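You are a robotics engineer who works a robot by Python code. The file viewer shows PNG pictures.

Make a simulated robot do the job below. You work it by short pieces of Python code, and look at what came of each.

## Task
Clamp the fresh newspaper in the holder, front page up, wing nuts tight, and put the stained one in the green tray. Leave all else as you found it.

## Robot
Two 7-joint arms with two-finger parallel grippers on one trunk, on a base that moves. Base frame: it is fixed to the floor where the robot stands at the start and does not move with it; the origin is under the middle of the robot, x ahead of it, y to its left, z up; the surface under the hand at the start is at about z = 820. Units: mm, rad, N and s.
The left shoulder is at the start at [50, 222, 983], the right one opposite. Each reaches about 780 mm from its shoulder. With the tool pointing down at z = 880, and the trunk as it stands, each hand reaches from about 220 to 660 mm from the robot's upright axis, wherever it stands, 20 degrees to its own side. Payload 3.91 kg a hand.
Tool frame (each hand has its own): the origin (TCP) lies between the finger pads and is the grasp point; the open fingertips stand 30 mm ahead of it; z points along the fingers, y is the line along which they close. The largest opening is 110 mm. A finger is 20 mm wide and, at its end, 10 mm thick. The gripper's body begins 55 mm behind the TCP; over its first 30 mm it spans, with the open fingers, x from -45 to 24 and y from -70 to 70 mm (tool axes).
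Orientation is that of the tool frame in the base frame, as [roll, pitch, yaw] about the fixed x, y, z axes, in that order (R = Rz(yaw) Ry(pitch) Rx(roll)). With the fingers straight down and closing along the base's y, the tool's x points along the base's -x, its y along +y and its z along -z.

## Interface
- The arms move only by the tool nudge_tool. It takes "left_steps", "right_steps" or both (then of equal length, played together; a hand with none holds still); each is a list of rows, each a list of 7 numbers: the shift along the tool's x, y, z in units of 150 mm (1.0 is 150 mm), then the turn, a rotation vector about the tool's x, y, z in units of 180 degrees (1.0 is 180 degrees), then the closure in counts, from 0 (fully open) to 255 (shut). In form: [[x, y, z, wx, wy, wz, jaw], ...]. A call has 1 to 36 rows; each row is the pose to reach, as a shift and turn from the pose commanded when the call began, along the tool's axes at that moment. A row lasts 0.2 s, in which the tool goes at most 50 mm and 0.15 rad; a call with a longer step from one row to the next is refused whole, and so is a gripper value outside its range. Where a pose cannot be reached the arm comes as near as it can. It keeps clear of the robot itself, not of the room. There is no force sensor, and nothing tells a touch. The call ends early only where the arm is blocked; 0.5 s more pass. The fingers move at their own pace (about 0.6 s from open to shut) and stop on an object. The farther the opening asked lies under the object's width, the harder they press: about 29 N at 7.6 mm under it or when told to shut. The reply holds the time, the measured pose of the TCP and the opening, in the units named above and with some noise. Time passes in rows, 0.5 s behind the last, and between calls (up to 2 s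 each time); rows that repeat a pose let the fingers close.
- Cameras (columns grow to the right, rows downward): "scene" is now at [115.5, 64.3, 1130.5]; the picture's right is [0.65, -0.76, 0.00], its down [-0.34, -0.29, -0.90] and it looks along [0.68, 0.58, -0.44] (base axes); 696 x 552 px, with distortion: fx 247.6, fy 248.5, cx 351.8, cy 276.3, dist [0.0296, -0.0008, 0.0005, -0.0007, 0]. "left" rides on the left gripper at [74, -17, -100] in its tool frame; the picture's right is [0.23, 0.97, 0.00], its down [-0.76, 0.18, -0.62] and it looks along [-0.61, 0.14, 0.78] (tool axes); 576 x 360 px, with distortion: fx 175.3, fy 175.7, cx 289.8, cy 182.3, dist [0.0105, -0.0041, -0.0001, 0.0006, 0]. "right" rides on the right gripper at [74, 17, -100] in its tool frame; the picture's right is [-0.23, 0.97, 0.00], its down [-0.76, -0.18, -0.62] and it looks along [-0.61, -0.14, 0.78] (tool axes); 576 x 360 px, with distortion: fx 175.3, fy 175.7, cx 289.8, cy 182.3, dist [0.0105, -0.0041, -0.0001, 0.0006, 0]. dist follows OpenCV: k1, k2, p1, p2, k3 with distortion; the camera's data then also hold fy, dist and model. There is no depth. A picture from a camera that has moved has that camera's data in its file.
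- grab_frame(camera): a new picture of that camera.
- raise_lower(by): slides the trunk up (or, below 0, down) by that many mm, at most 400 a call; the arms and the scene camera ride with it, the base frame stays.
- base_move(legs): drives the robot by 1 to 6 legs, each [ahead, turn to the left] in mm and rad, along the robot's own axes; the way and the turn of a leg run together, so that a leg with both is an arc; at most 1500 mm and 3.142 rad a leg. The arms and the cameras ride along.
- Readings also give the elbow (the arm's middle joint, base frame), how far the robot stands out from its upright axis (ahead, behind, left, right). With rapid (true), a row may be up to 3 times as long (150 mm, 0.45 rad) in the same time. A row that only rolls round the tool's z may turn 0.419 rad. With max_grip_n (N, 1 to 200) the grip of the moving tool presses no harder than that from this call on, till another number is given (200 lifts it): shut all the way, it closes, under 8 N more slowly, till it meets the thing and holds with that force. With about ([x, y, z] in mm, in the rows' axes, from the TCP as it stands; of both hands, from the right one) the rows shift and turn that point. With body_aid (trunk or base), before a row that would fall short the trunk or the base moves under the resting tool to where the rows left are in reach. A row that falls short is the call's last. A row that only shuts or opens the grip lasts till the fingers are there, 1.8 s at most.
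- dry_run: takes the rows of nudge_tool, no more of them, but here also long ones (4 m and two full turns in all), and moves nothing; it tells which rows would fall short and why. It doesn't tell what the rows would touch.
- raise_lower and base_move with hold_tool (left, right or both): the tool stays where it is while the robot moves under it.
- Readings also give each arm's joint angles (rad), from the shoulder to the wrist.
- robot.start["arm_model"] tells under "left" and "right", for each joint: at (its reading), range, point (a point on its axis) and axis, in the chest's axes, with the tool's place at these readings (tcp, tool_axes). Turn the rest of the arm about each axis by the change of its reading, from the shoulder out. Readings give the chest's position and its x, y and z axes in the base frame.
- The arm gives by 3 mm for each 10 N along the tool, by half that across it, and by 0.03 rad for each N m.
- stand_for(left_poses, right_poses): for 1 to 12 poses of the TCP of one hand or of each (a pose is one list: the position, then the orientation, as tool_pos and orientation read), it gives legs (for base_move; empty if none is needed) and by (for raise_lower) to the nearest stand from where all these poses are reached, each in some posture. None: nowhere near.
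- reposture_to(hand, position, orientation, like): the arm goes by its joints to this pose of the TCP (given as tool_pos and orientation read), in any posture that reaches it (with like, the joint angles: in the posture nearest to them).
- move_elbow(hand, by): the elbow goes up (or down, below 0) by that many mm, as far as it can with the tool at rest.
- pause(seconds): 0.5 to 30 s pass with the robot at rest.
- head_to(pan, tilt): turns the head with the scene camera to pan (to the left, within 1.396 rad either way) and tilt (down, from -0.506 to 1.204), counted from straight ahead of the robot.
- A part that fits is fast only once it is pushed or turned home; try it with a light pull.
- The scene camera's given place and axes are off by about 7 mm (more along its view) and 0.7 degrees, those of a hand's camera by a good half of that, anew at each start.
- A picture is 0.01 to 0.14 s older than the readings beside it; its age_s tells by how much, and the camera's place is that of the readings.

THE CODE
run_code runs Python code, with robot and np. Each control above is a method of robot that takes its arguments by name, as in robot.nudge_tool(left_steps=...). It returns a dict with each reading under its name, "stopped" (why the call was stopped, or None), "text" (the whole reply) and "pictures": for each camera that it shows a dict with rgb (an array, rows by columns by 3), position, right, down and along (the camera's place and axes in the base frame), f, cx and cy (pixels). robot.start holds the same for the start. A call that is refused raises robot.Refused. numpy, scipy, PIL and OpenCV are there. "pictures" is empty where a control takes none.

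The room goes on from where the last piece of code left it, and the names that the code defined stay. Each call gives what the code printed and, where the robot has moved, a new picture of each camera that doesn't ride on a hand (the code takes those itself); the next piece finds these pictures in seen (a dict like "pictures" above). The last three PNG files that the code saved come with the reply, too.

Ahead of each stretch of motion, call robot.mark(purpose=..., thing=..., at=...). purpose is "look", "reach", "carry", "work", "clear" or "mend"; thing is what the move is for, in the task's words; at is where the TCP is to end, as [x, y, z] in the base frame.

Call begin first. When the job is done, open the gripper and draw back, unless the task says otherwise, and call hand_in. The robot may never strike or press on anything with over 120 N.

Request:
begin()

```text
The code runs in /workdir/runs/start0.
time: 0.0
left_tool_pos: [393.3, 406.7, 975.0]
left_orientation: [3.14, -0.001, -3.141]
left_gripper_width: 109.9
left_joint angles: [-0.278, 2.131, 0.433, 1.635, 2.114, -1.632, 0.281]
left_elbow: [112.7, 469.6, 1133.4]
right_tool_pos: [395.7, 78.7, 977.4]
right_orientation: [3.141, 0.001, -3.141]
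right_gripper_width: 109.8
right_joint angles: [1.93, -0.038, -1.396, 1.279, -1.264, 1.817, -1.754]
right_elbow: [323.4, -191.5, 1087.2]
trunk travel left (down, up): [-225.0, 257.0]
robot x, y, heading: [-1.8, 0.3, 0.001]
stands out: [441.0, 293.0, 539.0, 293.0]
chest position: [-0.5, 1.1, 982.6]
chest axes: [[1.0, 0.0, 0.0], [0.0, 1.0, 0.0], [0.0, 0.0, 1.0]]
head pan, tilt: [0.705, 0.459]
at 0 s; pictures: scene
```

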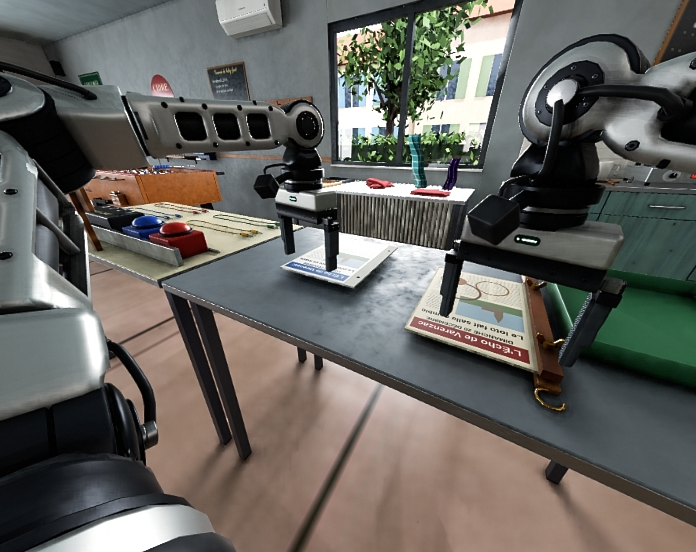

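```python
from PIL import Image
import cv2, json
print(robot.start.keys())
print(robot.start['text'])
print(robot.start['arm_model'])
P={}
for c in ['scene','left','right']:
    r=robot.grab_frame(camera=c)
    p=r['pictures'][c]
    P[c]=p
    print(c,{k:v for k,v in p.items() if k!='rgb'})
    im=Image.fromarray(p['rgb'])
    im.resize((im.width*2,im.height*2),Image.LANCZOS).save(c+'.png')
```

```text
dict_keys(['stopped', 'text', 'time', 'left_tool_pos', 'left_orientation', 'left_gripper_width', 'left_joint angles', 'left_elbow', 'right_tool_pos', 'right_orientation', 'right_gripper_width', 'right_joint angles', 'right_elbow', 'trunk travel left (down, up)', 'robot x, y, heading', 'stands out', 'chest position', 'chest axes', 'head pan, tilt', 'pictures', 'arm_model'])
time: 0.0
left_tool_pos: [393.3, 406.7, 975.0]
left_orientation: [3.14, -0.001, -3.141]
left_gripper_width: 109.9
left_joint angles: [-0.278, 2.131, 0.433, 1.635, 2.114, -1.632, 0.281]
left_elbow: [112.7, 469.6, 1133.4]
right_tool_pos: [395.7, 78.7, 977.4]
right_orientation: [3.141, 0.001, -3.141]
right_gripper_width: 109.8
right_joint angles: [1.93, -0.038, -1.396, 1.279, -1.264, 1.817, -1.754]
right_elbow: [323.4, -191.5, 1087.2]
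trunk travel left (down, up): [-225.0, 257.0]
robot x, y, heading: [-1.8, 0.3, 0.001]
stands out: [441.0, 293.0, 539.0, 293.0]
chest position: [-0.5, 1.1, 982.6]
chest axes: [[1.0, 0.0, 0.0], [0.0, 1.0, 0.0], [0.0, 0.0, 1.0]]
head pan, tilt: [0.705, 0.459]
{'left': {'at': [-0.27698, 2.13017, 0.43302, 1.63572, 2.11359, -1.63153, 0.28152], 'range': [[-1.15192, 2.96706], [-0.40143, 2.56563], [-2.56563, 2.56563], [0.03491, 2.51327], [-2.86234, 2.86234], [-2.00713, 2.00713], [-3.00197, 3.00197]], 'point': [[50.0, 157.8, 0.0], [50.0, 222.2, 0.0], [63.0, 297.9, 45.6], [112.6, 470.0, 153.8], [205.1, 461.1, 169.7], [392.9, 406.8, 181.6], [392.9, 406.8, 126.6]], 'axis': [[0.0, -1.0, 0.0], [0.9619, 0.0, -0.2734], [-0.1451, -0.8476, -0.5105], [0.1933, 0.4817, -0.8547], [-0.9589, 0.2772, -0.0607], [-0.2778, -0.9607, 0.0001], [0.0, 0.0001, 1.0]], 'slides': [False, False, False, False, False, False, False], 'tcp': [392.9, 406.8, -8.4], 'tool_axes': [[-1.0, -0.0001, 0.0], [-0.0001, 1.0, -0.0001], [0.0, -0.0001, -1.0]]}, 'right': {'at': [1.93033, -0.0384, -1.39626, 1.27898, -1.26292, 1.81724, -1.75388], 'range': [[-1.15192, 2.96706], [-0.40143, 2.56563], [-2.56563, 2.56563], [0.03491, 2.51327], [-2.86234, 2.86234], [-2.00713, 2.00713], [-3.00197, 3.00197]], 'point': [[50.0, -157.8, 0.0], [50.0, -222.2, 0.0], [133.5, -218.8, 31.4], [326.4, -191.1, 107.6], [361.2, -108.2, 136.0], [395.8, 78.5, 183.8], [395.8, 78.5, 128.8]], 'axis': [[0.0, -1.0, 0.0], [0.3518, 0.0, -0.9361], [0.9354, 0.0383, 0.3516], [-0.3403, -0.1734, 0.9242], [0.1767, 0.9535, 0.244], [-0.9833, 0.1822, 0.0], [0.0, 0.0001, -1.0]], 'slides': [False, False, False, False, False, False, False], 'tcp': [395.8, 78.6, -6.2], 'tool_axes': [[-1.0, 0.0001, 0.0], [0.0001, 1.0, 0.0001], [0.0, 0.0001, -1.0]]}}
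scene {'position': array([ 115.5,   64.3, 1130.5]), 'right': array([ 0.6486, -0.7612,  0.    ]), 'down': array([-0.3368, -0.2869, -0.8968]), 'along': array([ 0.6826,  0.5816, -0.4424]), 'f': 247.6, 'cx': 351.8, 'cy': 276.3, 'fy': 248.5, 'dist': array([ 0.0296, -0.0008,  0.0005, -0.0007,  0.    ]), 'model': 'radial', 'age_s': 0.106}
left {'position': array([ 319.9,  389.8, 1074.4]), 'right': array([-2.260e-01,  9.741e-01,  4.000e-04]), 'down': array([0.762 , 0.1766, 0.623 ]), 'along': array([ 0.6069,  0.1411, -0.7822]), 'f': 175.3, 'cx': 289.8, 'cy': 182.3, 'fy': 175.7, 'dist': array([ 0.0105, -0.0041, -0.0001,  0.0006,  0.    ]), 'model': 'radial', 'age_s': 0.108}
right {'position': array([ 321.6,   96.2, 1078.3]), 'right': array([ 2.270e-01,  9.739e-01, -9.000e-04]), 'down': array([ 0.761 , -0.1767,  0.6243]), 'along': array([ 0.6078, -0.1424, -0.7813]), 'f': 175.3, 'cx': 289.8, 'cy': 182.3, 'fy': 175.7, 'dist': array([ 0.0105, -0.0041, -0.0001,  0.0006,  0.    ]), 'model': 'radial', 'age_s': 0.119}
at 0 s; pictures: scene.png, left.png, right.png
```

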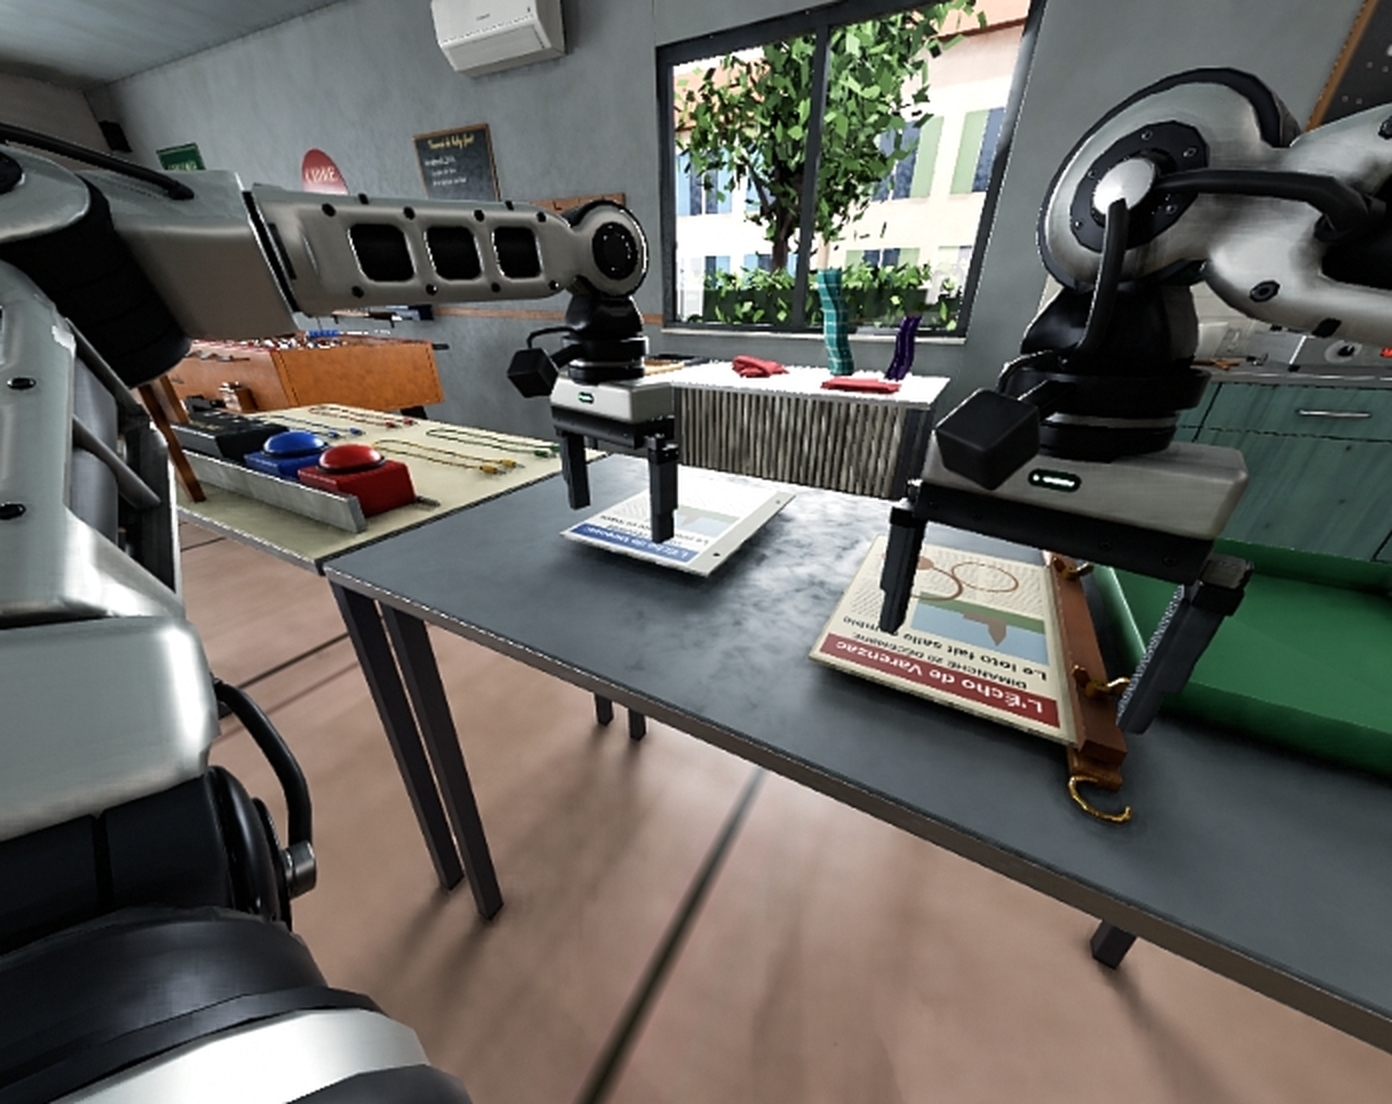

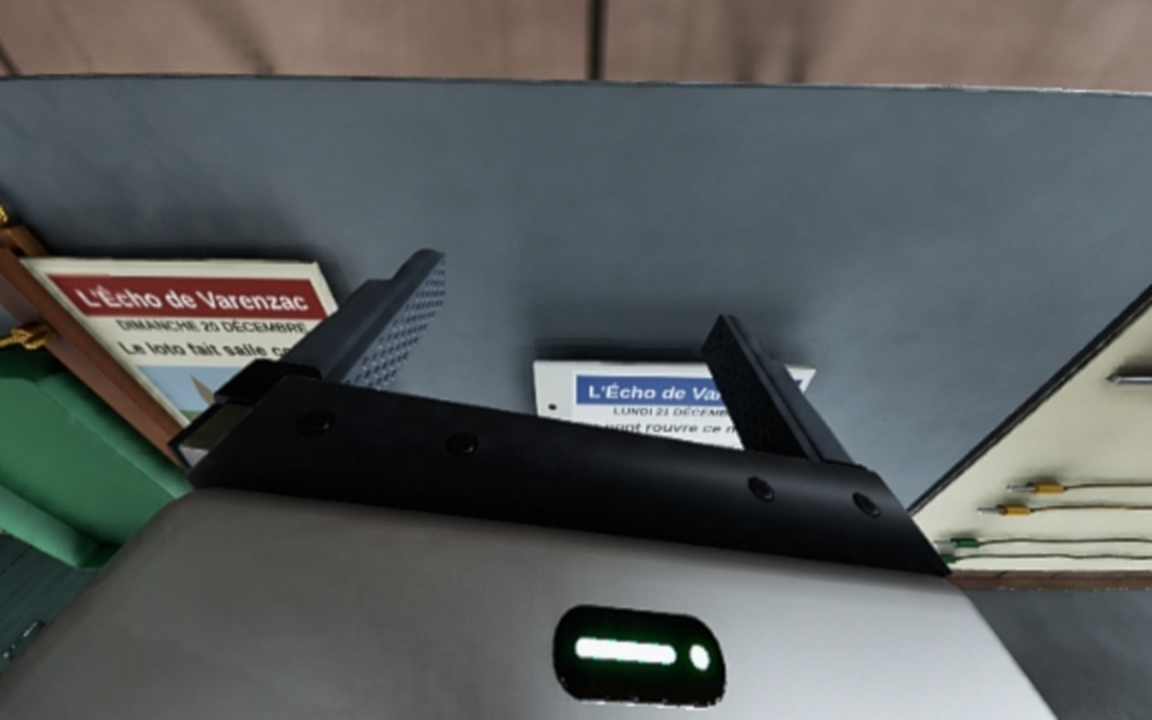

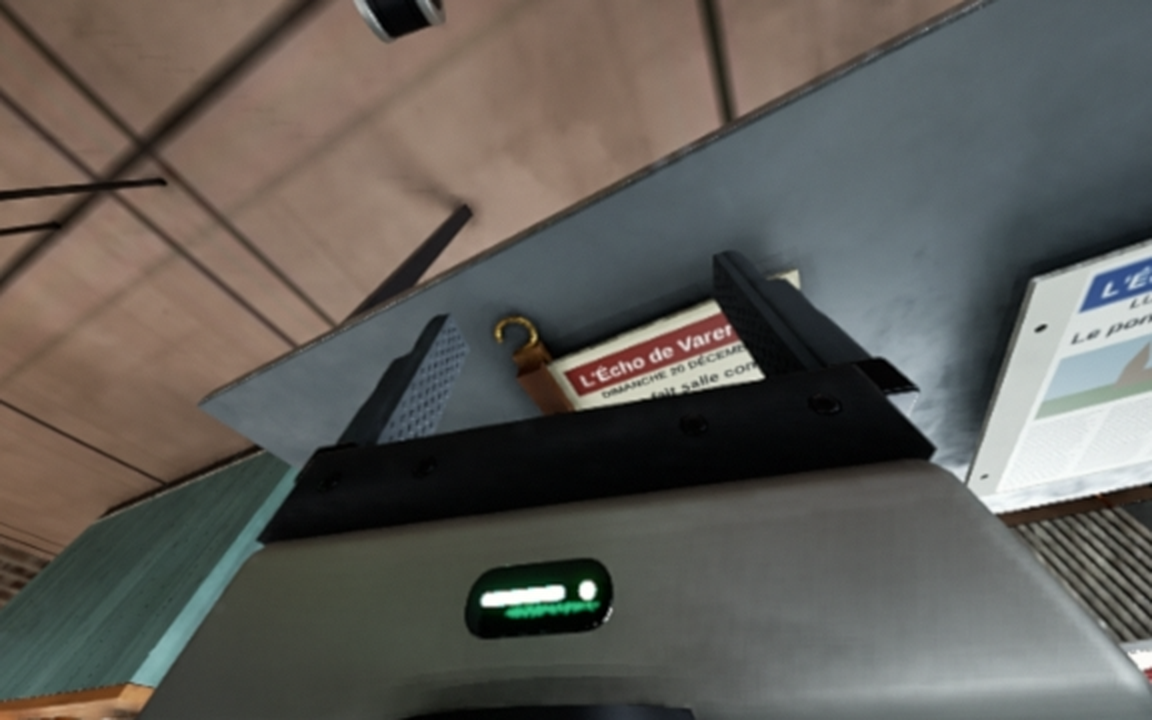

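```python
from scipy.spatial.transform import Rotation as Rot
def crop(p,box,s,name,grid=None):
    a=p['rgb'] if isinstance(p,dict) else p
    im=Image.fromarray(a).crop(box)
    im=im.resize((im.width*s,im.height*s),Image.BICUBIC)
    if grid:
        from PIL import ImageDraw
        d=ImageDraw.Draw(im)
        for x in range((box[0]//grid+1)*grid,box[2],grid):
            X=(x-box[0]+0.5)*s
            d.line([(X,0),(X,8)],fill=(255,255,0)); d.text((X+2,8),str(x),fill=(255,255,0))
        for y in range((box[1]//grid+1)*grid,box[3],grid):
            Y=(y-box[1]+0.5)*s
            d.line([(0,Y),(8,Y)],fill=(255,255,0)); d.text((10,Y-5),str(y),fill=(255,255,0))
    im.save(name)
def Kof(p): return np.array([[p['f'],0,p['cx']],[0,p.get('fy',p['f']),p['cy']],[0,0,1.]])
def ray(p,u,v):
    n=cv2.undistortPoints(np.array([[[u,v]]],float),Kof(p),np.array(p['dist'],float))[0,0]
    d=n[0]*np.array(p['right'])+n[1]*np.array(p['down'])+np.array(p['along'])
    return np.array(p['position'],float),d/np.linalg.norm(d)
def onz(p,u,v,z):
    o,d=ray(p,u,v); return o+d*(z-o[2])/d[2]
def proj(p,X):
    X=np.atleast_2d(np.array(X,float))
    R=np.array([p['right'],p['down'],p['along']])
    Xc=(X-np.array(p['position']))@R.T
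    uv,_=cv2.projectPoints(Xc,np.zeros(3),np.zeros(3),Kof(p),np.array(p['dist'],float))
    return uv[:,0,:]
def tri(obs):
    A=np.zeros((3,3));b=np.zeros(3);rs=[]
    for p,u,v in obs:
        o,d=ray(p,u,v);M=np.eye(3)-np.outer(d,d);A+=M;b+=M@o;rs.append((o,M))
    X=np.linalg.solve(A,b)
    return X,[round(float(np.linalg.norm(M@(X-o))),1) for o,M in rs]
np.set_printoptions(precision=1,suppress=True)
P0=dict(P)
crop(P['scene'],(390,240,696,430),5,'a.png',20)
crop(P['scene'],(260,220,420,310),8,'b.png',20)
crop(P['left'],(0,80,200,300),6,'c.png',20)
```

```text
at 0 s; pictures: a.png, b.png, c.png
```

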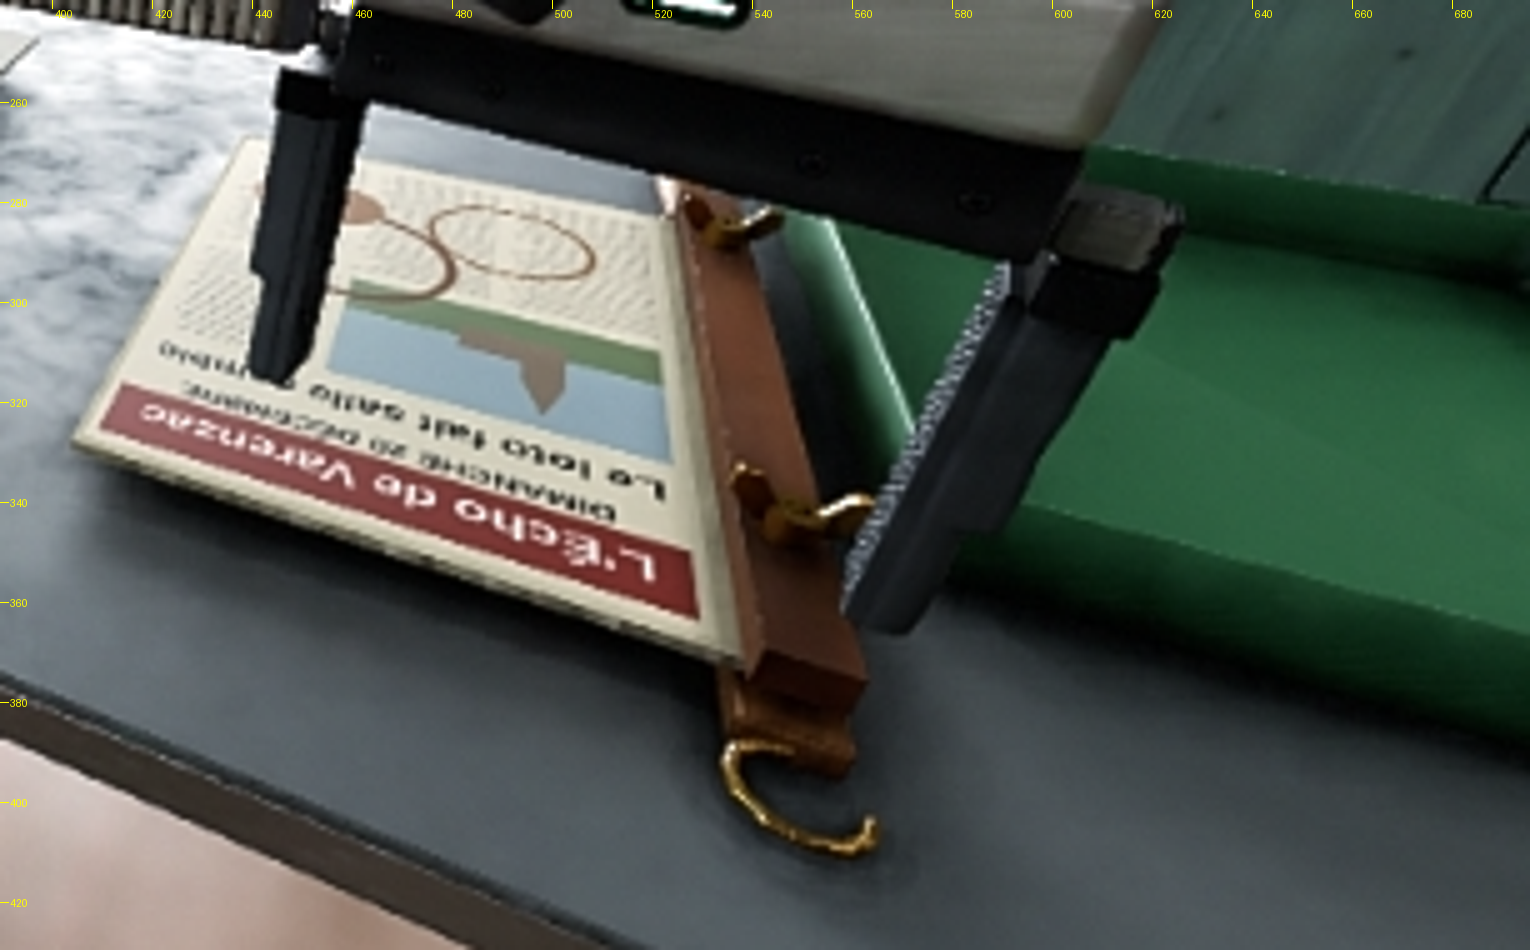

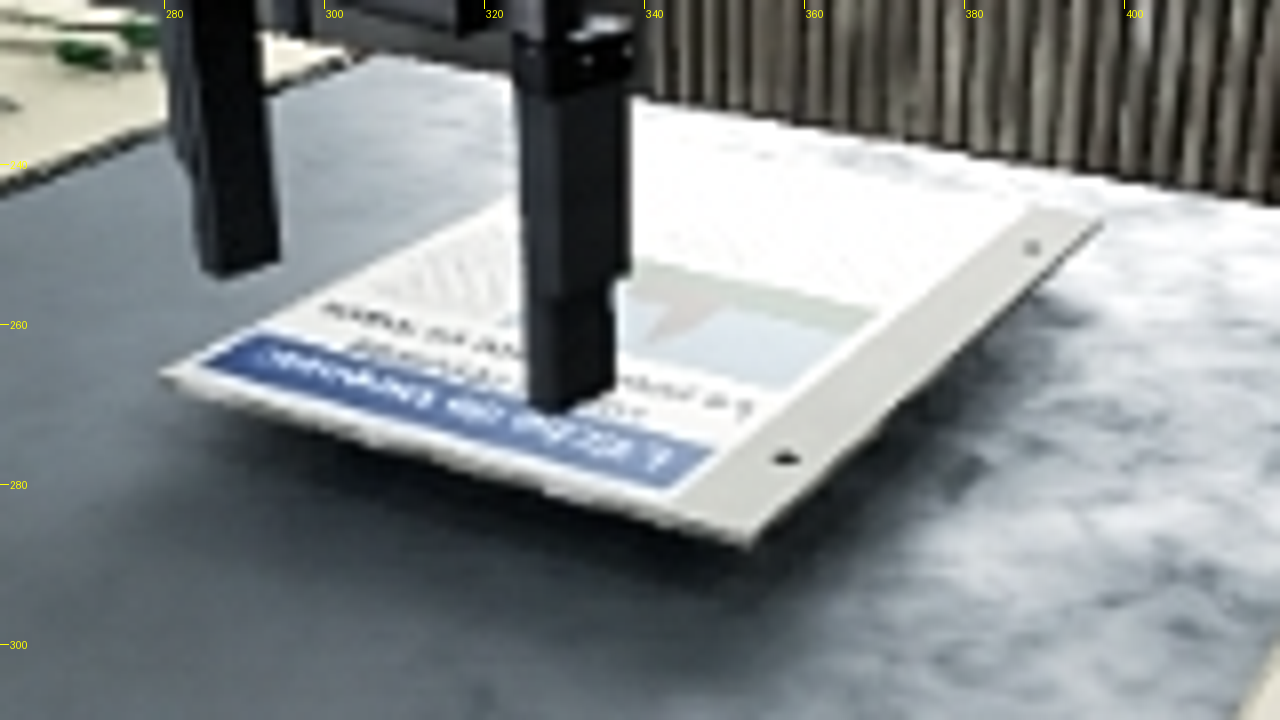

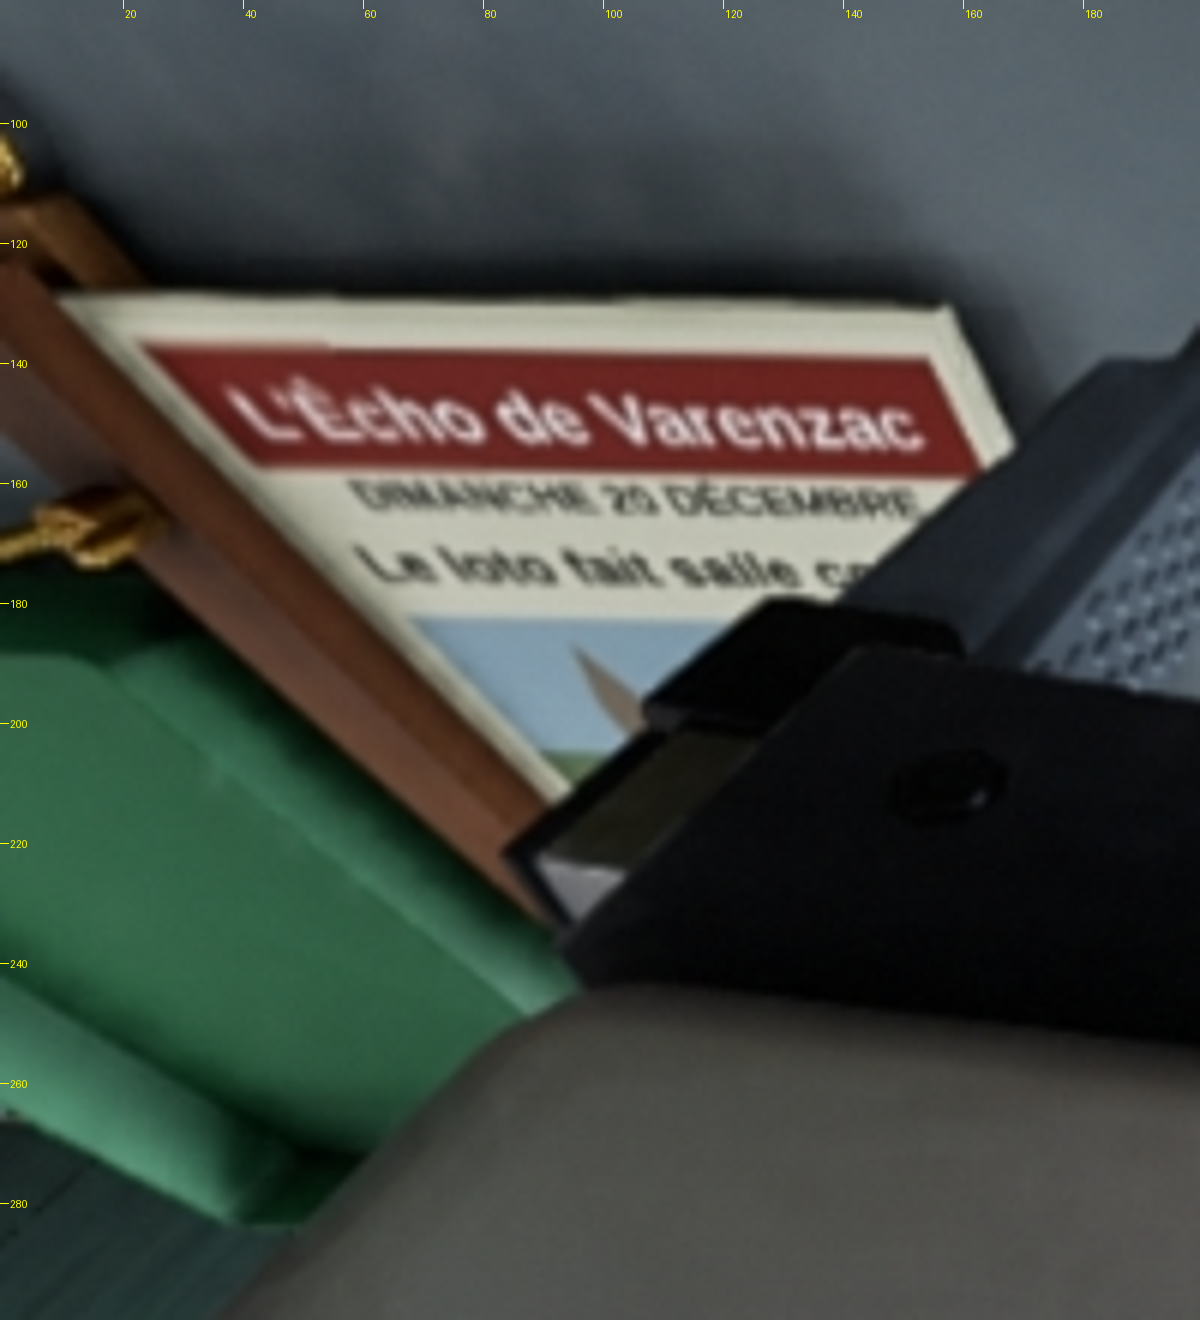

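```python
crop(P['left'],(240,160,440,240),7,'a.png',20)
crop(P['right'],(230,120,430,220),7,'b.png',20)
crop(P['right'],(456,100,576,270),7,'c.png',20)
```

```text
at 0 s; pictures: a.png, b.png, c.png
```

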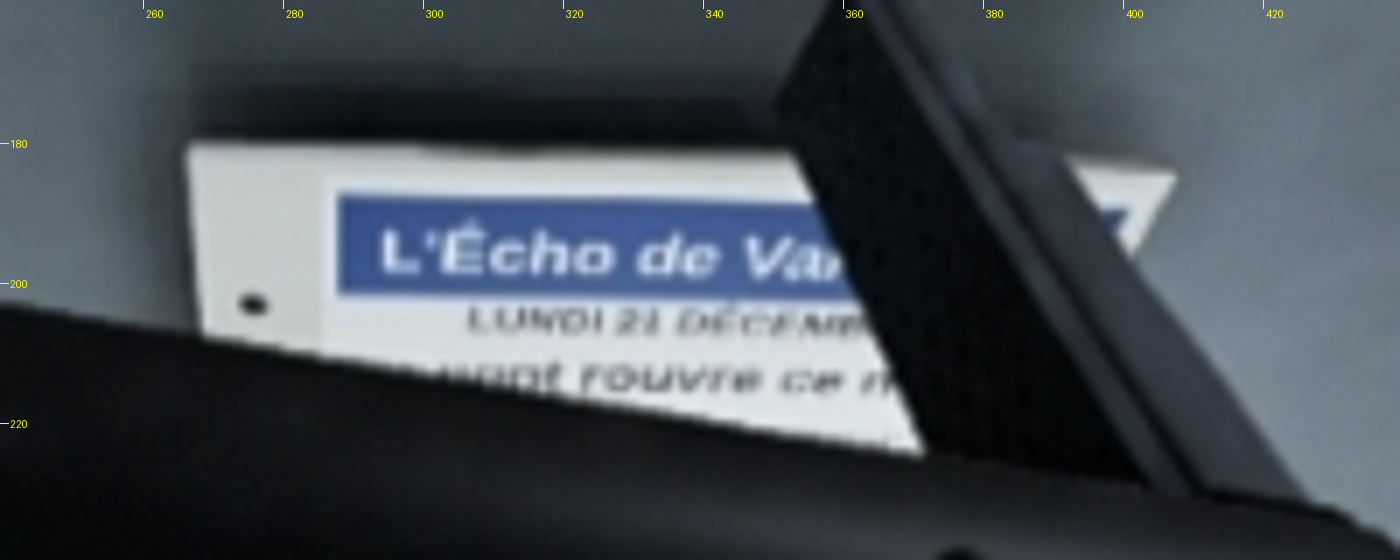

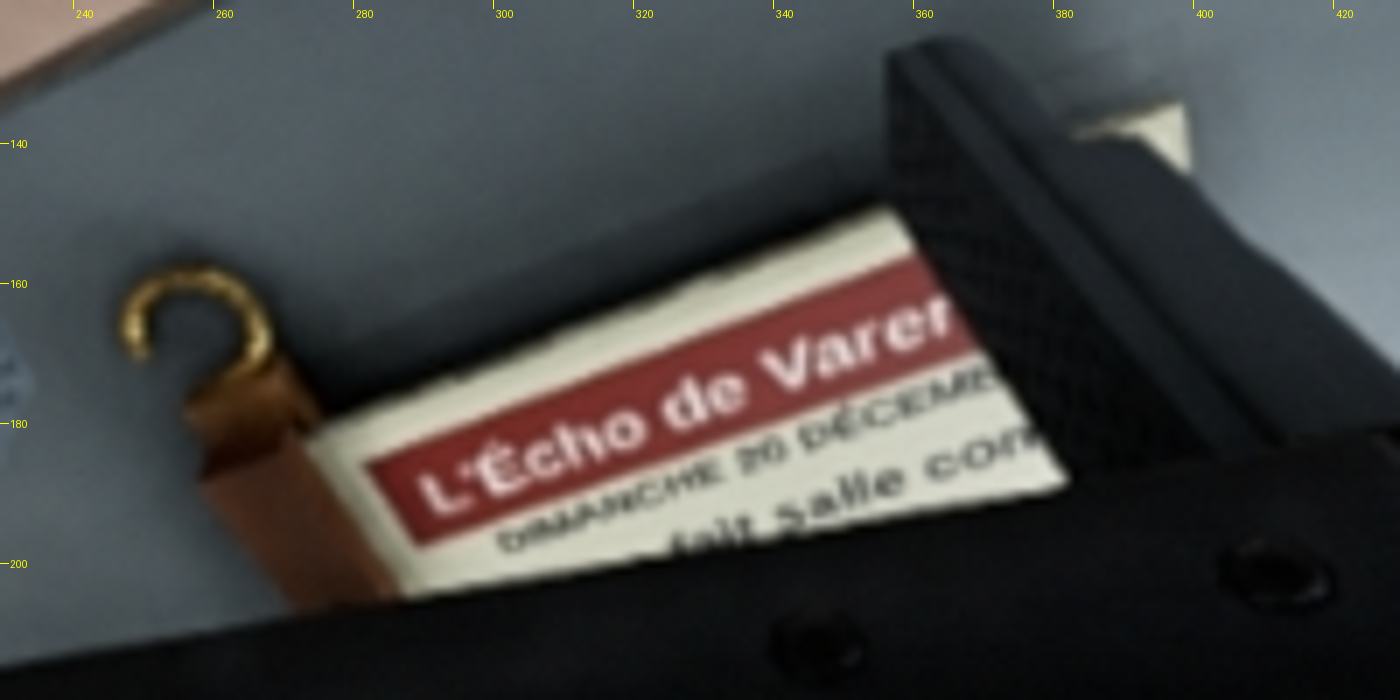

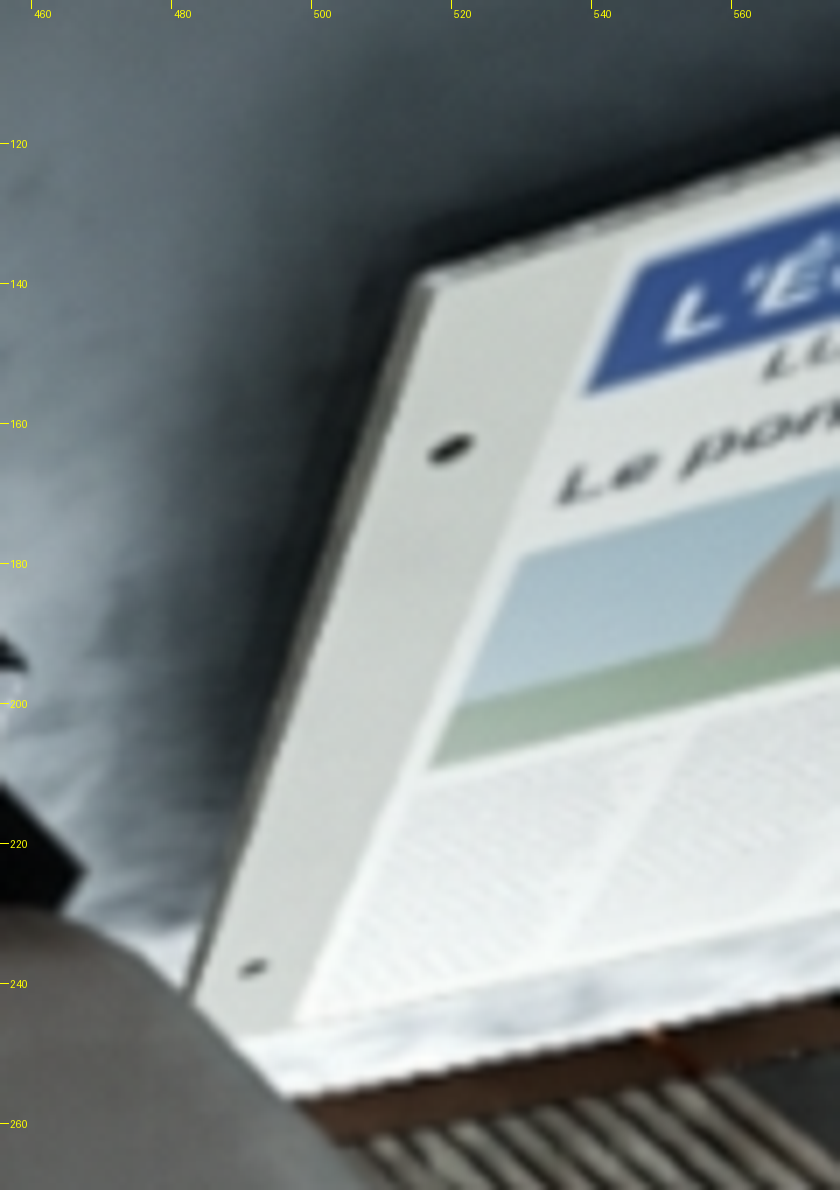

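```python
S,L,Rr=P0['scene'],P0['left'],P0['right']
def cp(box,s,x,y): return (box[0]+x/s-0.5, box[1]+y/s-0.5)
sb=((260,220),8); sa=((390,240),5)
def T(name,*obs):
    X,e=tri(obs); print(name,X,e); return X
T('fresh hole near',(S,*cp(*sb,787,458)),(L,*cp((240,160),7,253,304)),(Rr,*cp((456,100),7,451,449)))
T('fresh hole near LR',(L,*cp((240,160),7,253,304)),(Rr,*cp((456,100),7,451,449)))
T('fresh hole far',(S,*cp(*sb,1032,247)),(Rr,*cp((456,100),7,253,968)))
T('fresh corner near spine',(S,*cp(*sb,750,540)),(L,*cp((240,160),7,187,148)),(Rr,*cp((456,100),7,432,285)))
T('fresh corner near left',(S,*cp(*sb,160,373)),(L,*cp((240,160),7,1178,174)))
T('fresh blue c1',(S,*cp(*sb,665,490)),(L,*cp((240,160),7,338,192)),(Rr,*cp((456,100),7,640,265)))
T('fresh blue c2',(S,*cp(*sb,715,447)),(L,*cp((240,160),7,338,294)),(Rr,*cp((456,100),7,583,397)))
T('old corner near left',(S,*cp(*sa,72,437)),(L,*cp((0,80),6,948,305)),(Rr,*cp((230,120),7,1184,102)))
T('old red c1',(S,*cp(*sa,700,620)),(L,*cp((0,80),6,138,343)),(Rr,*cp((230,120),7,362,464)))
T('old red c2',(S,*cp(*sa,691,550)),(L,*cp((0,80),6,260,468)),(Rr,*cp((230,120),7,418,549)))
T('old red c3',(S,*cp(*sa,98,428)),(L,*cp((0,80),6,928,358)))
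T('nut near',(S,*cp(*sa,790,515)),(L,*cp((0,80),6,95,535)))
T('top bar corner',(S,*cp(*sa,762,650)),(Rr,*cp((230,120),7,283,440)))
T('top bar corner2',(S,*cp(*sa,866,680)),(Rr,*cp((230,120),7,202,482)))
T('hook tip',(S,*cp(*sa,870,822)),(Rr,*cp((230,120),7,140,352)))
for n,uv in dict(oldfarleft=cp(*sa,245,138),oldfarsp=cp(*sa,675,215),nutfar=cp(*sa,722,232)).items():
    print(n,[onz(S,*uv,z) for z in (830,845,860)])
for n,uv in dict(tc=(163,283),te=(696,496),tfar=(306,227),trayn=(600,341),trayn2=(696,366)).items():
    print(n,[onz(S,*uv,z) for z in (820,850)])
def ortho(p,z,xr,yr,s=2,name=None):
    xs=np.arange(xr[1],xr[0],-1/s);ys=np.arange(yr[1],yr[0],-1/s)
    X,Y=np.meshgrid(xs,ys,indexing='ij')
    pts=np.c_[X.ravel(),Y.ravel(),np.full(X.size,z)]
    R=np.array([p['right'],p['down'],p['along']])
    Xc=(pts-np.array(p['position']))@R.T
    x=Xc[:,0]/Xc[:,2];y=Xc[:,1]/Xc[:,2];r2=x*x+y*y
    k1,k2,p1,p2,k3=p['dist']
    f=1+k1*r2+k2*r2*r2+k3*r2**3
    xd=x*f+2*p1*x*y+p2*(r2+2*x*x);yd=y*f+p1*(r2+2*y*y)+2*p2*x*y
    u=p['f']*xd+p['cx'];v=p['fy']*yd+p['cy']
    bad=(Xc[:,2]<=0)|(r2>6);u[bad]=-10
    im=cv2.remap(p['rgb'],u.reshape(X.shape).astype('f4'),v.reshape(X.shape).astype('f4'),cv2.INTER_CUBIC)
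    im=np.ascontiguousarray(im)
    g=50 if s<3 else (20 if s<8 else 10)
    for xx in range(int(np.ceil(xr[0]/g))*g,int(xr[1]),g):
        r=int((xr[1]-xx)*s);cv2.line(im,(0,r),(10,r),(255,255,0));cv2.putText(im,str(xx),(12,r+4),0,0.4,(255,255,0))
        for yy in range(int(np.ceil(yr[0]/g))*g,int(yr[1]),g):
            c=int((yr[1]-yy)*s);cv2.circle(im,(c,r),1,(255,0,255),-1)
    for yy in range(int(np.ceil(yr[0]/g))*g,int(yr[1]),g):
        c=int((yr[1]-yy)*s);cv2.line(im,(c,0),(c,10),(255,255,0));cv2.putText(im,str(yy),(c-12,22),0,0.4,(255,255,0))
    if name: Image.fromarray(im).save(name)
    return im
ortho(S,840,(250,950),(-300,750),1.4,'a.png');
```

```text
fresh hole near [551.  415.6 847.1] [5.6, 1.7, 4.7]
fresh hole near LR [553.2 417.  841.3] [1.1, 1.1]
fresh hole far [750.4 452.  854.5] [4.0, 4.0]
fresh corner near spine [504.8 391.4 845.7] [5.4, 1.8, 4.6]
fresh corner near left [449.9 606.7 861.5] [2.9, 2.9]
fresh blue c1 [508.4 428.8 847.7] [5.9, 1.9, 5.1]
fresh blue c2 [541.6 436.7 847.6] [5.7, 1.4, 5.1]
old corner near left [459.  229.3 838. ] [5.8, 3.8, 4.5]
old red c1 [510.   40.2 839.7] [3.2, 2.5, 4.0]
old red c2 [543.6  47.1 839.1] [3.5, 2.3, 4.1]
old red c3 [469.1 226.8 843.1] [1.8, 1.8]
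nut near [551.3  30.9 861.7] [0.3, 0.3]
top bar corner [481.1  28.5 862.6] [2.2, 2.2]
top bar corner2 [489.5   6.3 861.1] [2.5, 2.5]
hook tip [465.8  -3.5 837.4] [3.5, 3.5]
oldfarleft [array([792.1, 304. , 830. ]), array([758.4, 292. , 845. ]), array([724.6, 280.1, 860. ])]
oldfarsp [array([841.2,  96.8, 830. ]), array([805. ,  95.2, 845. ]), array([768.7,  93.5, 860. ])]
nutfar [array([834.9,  76. , 830. ]), array([799. ,  75.4, 845. ]), array([763.1,  74.9, 860. ])]
tc [array([240.7, 826.9, 820. ]), array([228.6, 753.2, 850. ])]
te [array([ 443.1, -106.1,  820. ]), array([411.4, -89.6, 850. ])]
tfar [array([853.6, 977.4, 820. ]), array([782.3, 889.2, 850. ])]
trayn [array([686.5, -44.1, 820. ]), array([631.3, -33.6, 850. ])]
trayn2 [array([ 706.1, -152.9,  820. ]), array([ 649.1, -131.9,  850. ])]
at 0 s; pictures: a.png
```

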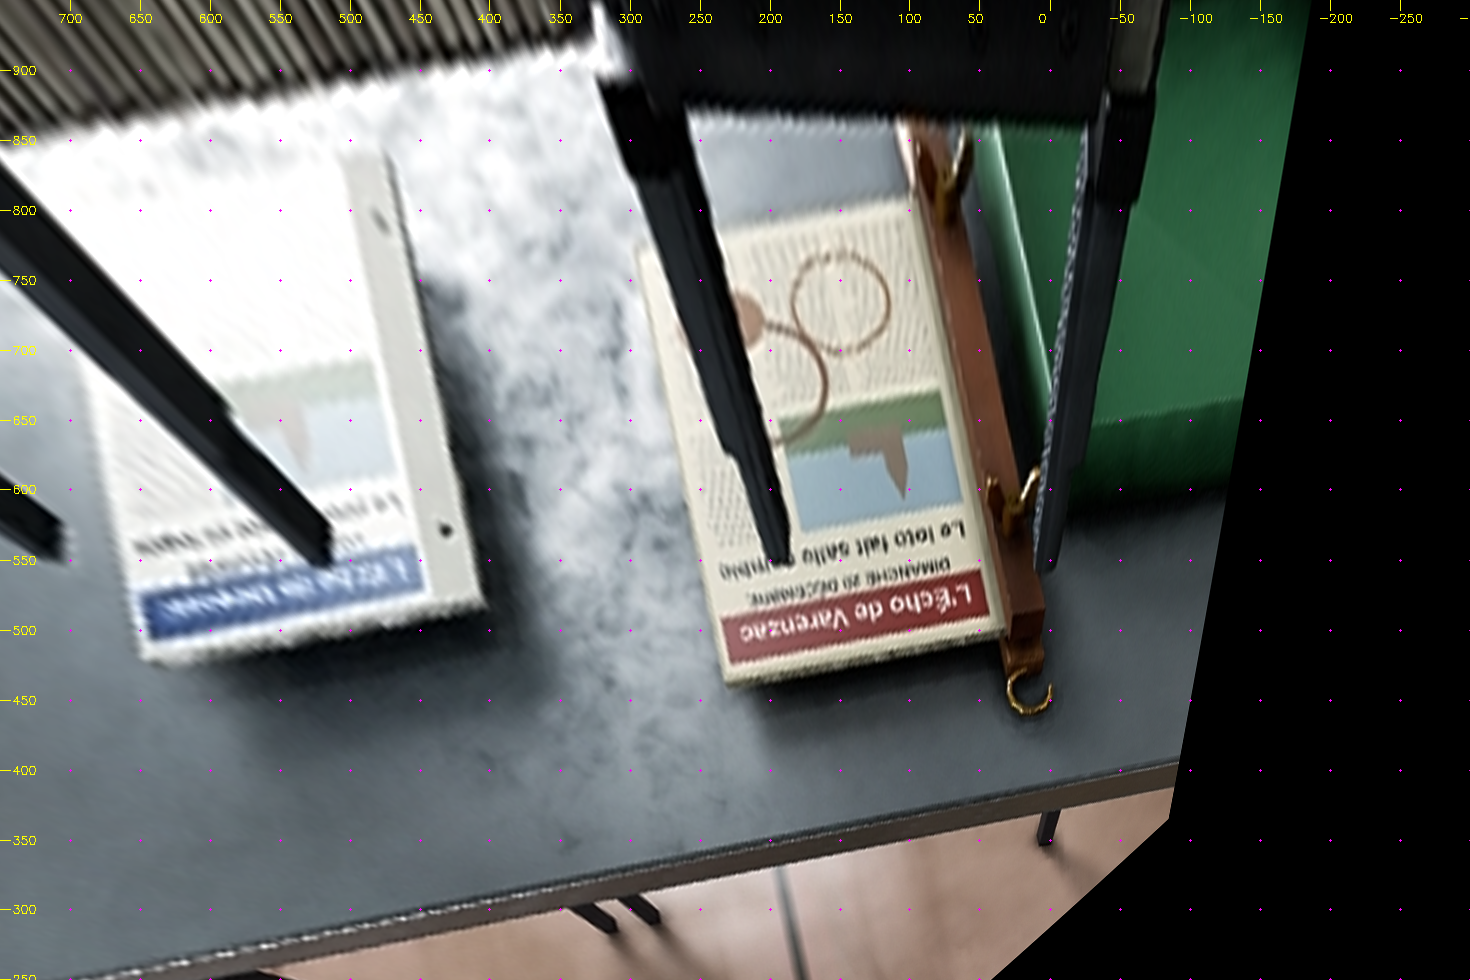

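```python
robot.mark(purpose="look",thing="green tray and holder",at=[395.7,78.7,977.4])
r=robot.head_to(pan=-0.05,tilt=0.75)
print(r['text'])
p=robot.grab_frame(camera='scene')['pictures']['scene'];S1=p
print({k:v for k,v in p.items() if k!='rgb'})
crop(p,(0,0,696,552),2,'a.png',50)
```

```text
time: 1.5
left_tool_pos: [393.3, 406.7, 975.0]
left_orientation: [3.14, -0.001, -3.141]
left_gripper_width: 109.9
left_joint angles: [-0.278, 2.131, 0.433, 1.635, 2.114, -1.632, 0.281]
left_elbow: [112.7, 469.6, 1133.4]
right_tool_pos: [395.7, 78.7, 977.4]
right_orientation: [3.141, 0.001, -3.141]
right_gripper_width: 109.8
right_joint angles: [1.93, -0.038, -1.396, 1.279, -1.264, 1.817, -1.754]
right_elbow: [323.4, -191.5, 1087.2]
trunk travel left (down, up): [-225.0, 257.0]
robot x, y, heading: [-1.8, 0.3, 0.001]
stands out: [441.0, 293.0, 539.0, 293.0]
chest position: [-0.5, 1.1, 982.6]
chest axes: [[1.0, 0.0, 0.0], [0.0, 1.0, 0.0], [0.0, 0.0, 1.0]]
head pan, tilt: [-0.049, 0.75]
{'position': array([ 128.7,   -4.3, 1102.8]), 'right': array([-0., -1.,  0.]), 'down': array([-0.7,  0. , -0.7]), 'along': array([ 0.7, -0. , -0.7]), 'f': 247.6, 'cx': 351.8, 'cy': 276.3, 'fy': 248.5, 'dist': array([ 0., -0.,  0., -0.,  0.]), 'model': 'radial', 'age_s': 0.109}
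at 2 s; pictures: scene, a.png
```

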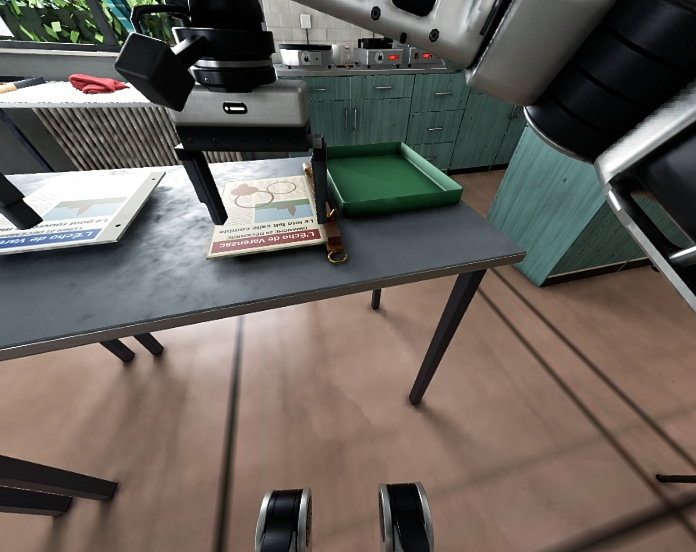

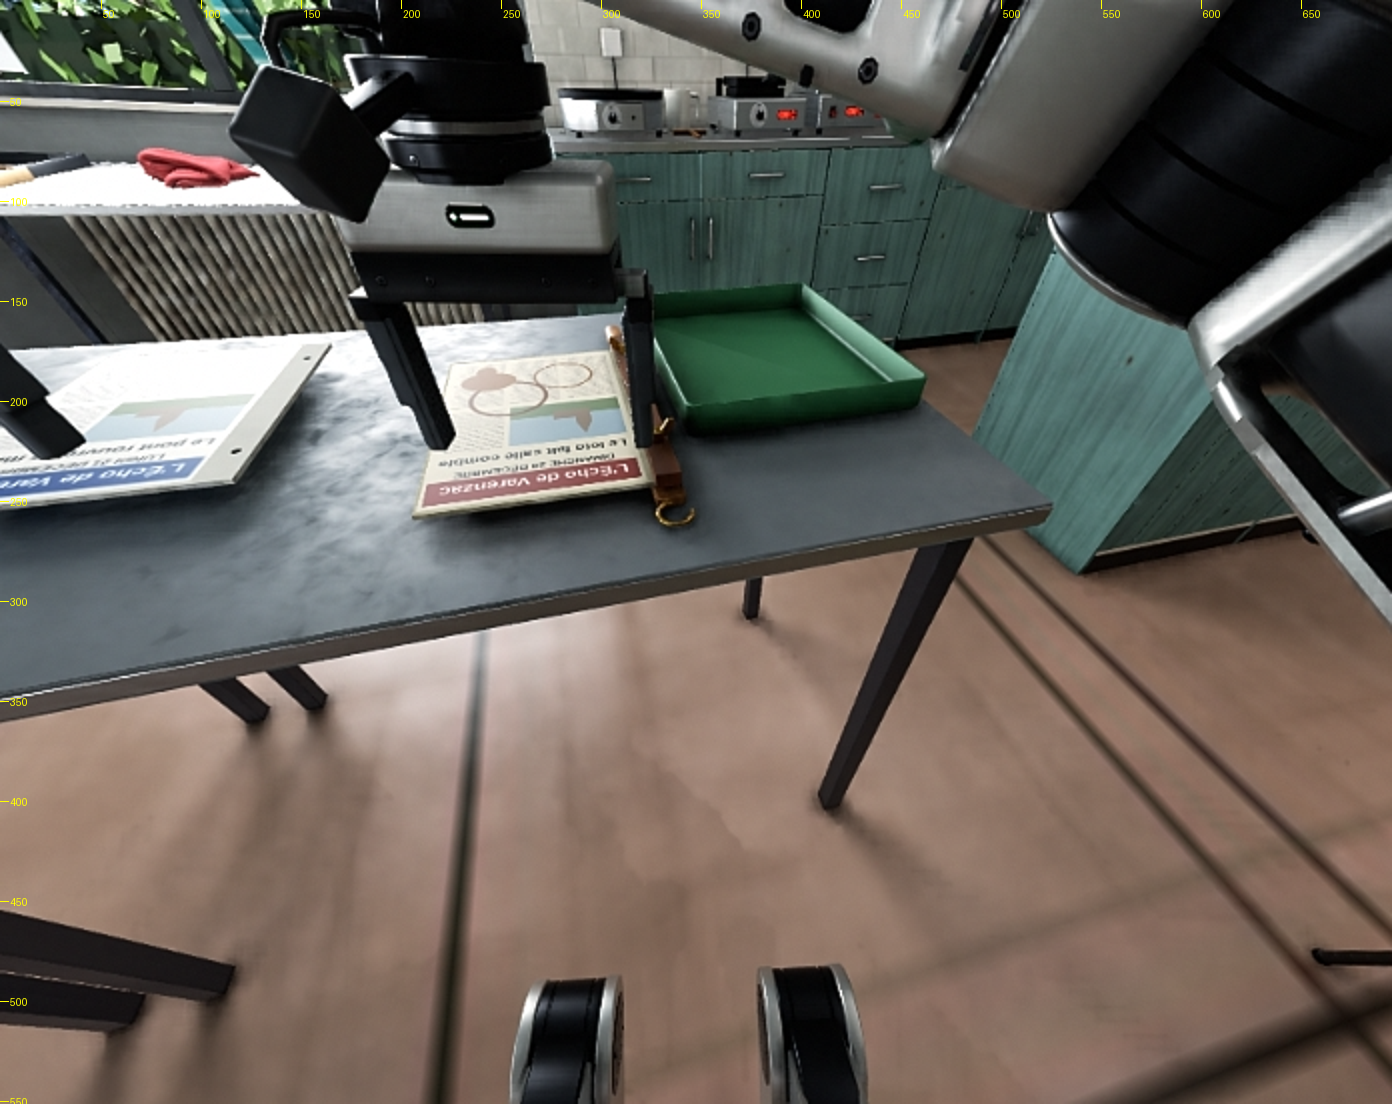

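```python
np.set_printoptions(precision=2,suppress=True)
T('knee',(S1,401,486),(Rr,200,17))
print('legs',onz(S1,415,403,0),onz(S1,376,307,0),onz(S1,112,492,0),onz(S,245,458,0))
T('table corner R',(S1,525,253),(Rr,99.5,202))
T('table corner L',(S,163,283),(L,576,130)) 
print('edge',onz(S1,525,253,820),onz(S1,0,348,820),onz(S1,300,292,820))
ortho(S1,820,(250,1100),(-500,700),1.2,'a.png');
crop(S1,(190,130,480,280),5,'b.png',20)
crop(S1,(0,150,200,280),7,'c.png',20)
```

```text
knee [ 214.85 -116.12  443.45] [9.1, 9.1]
legs [ 520.72 -289.24    0.  ] [1044.16 -188.67    0.  ] [308.74 779.53   0.  ] [290.67 791.55   0.  ]
table corner R [ 483.83 -345.12  817.84] [2.0, 2.0]
table corner L [ 306.28 1103.24  686.18] [27.2, 27.2]
edge [ 478.32 -339.69  820.  ] [324.46 418.24 820.  ] [399.49  63.63 820.  ]
at 2 s; pictures: a.png, b.png, c.png
```

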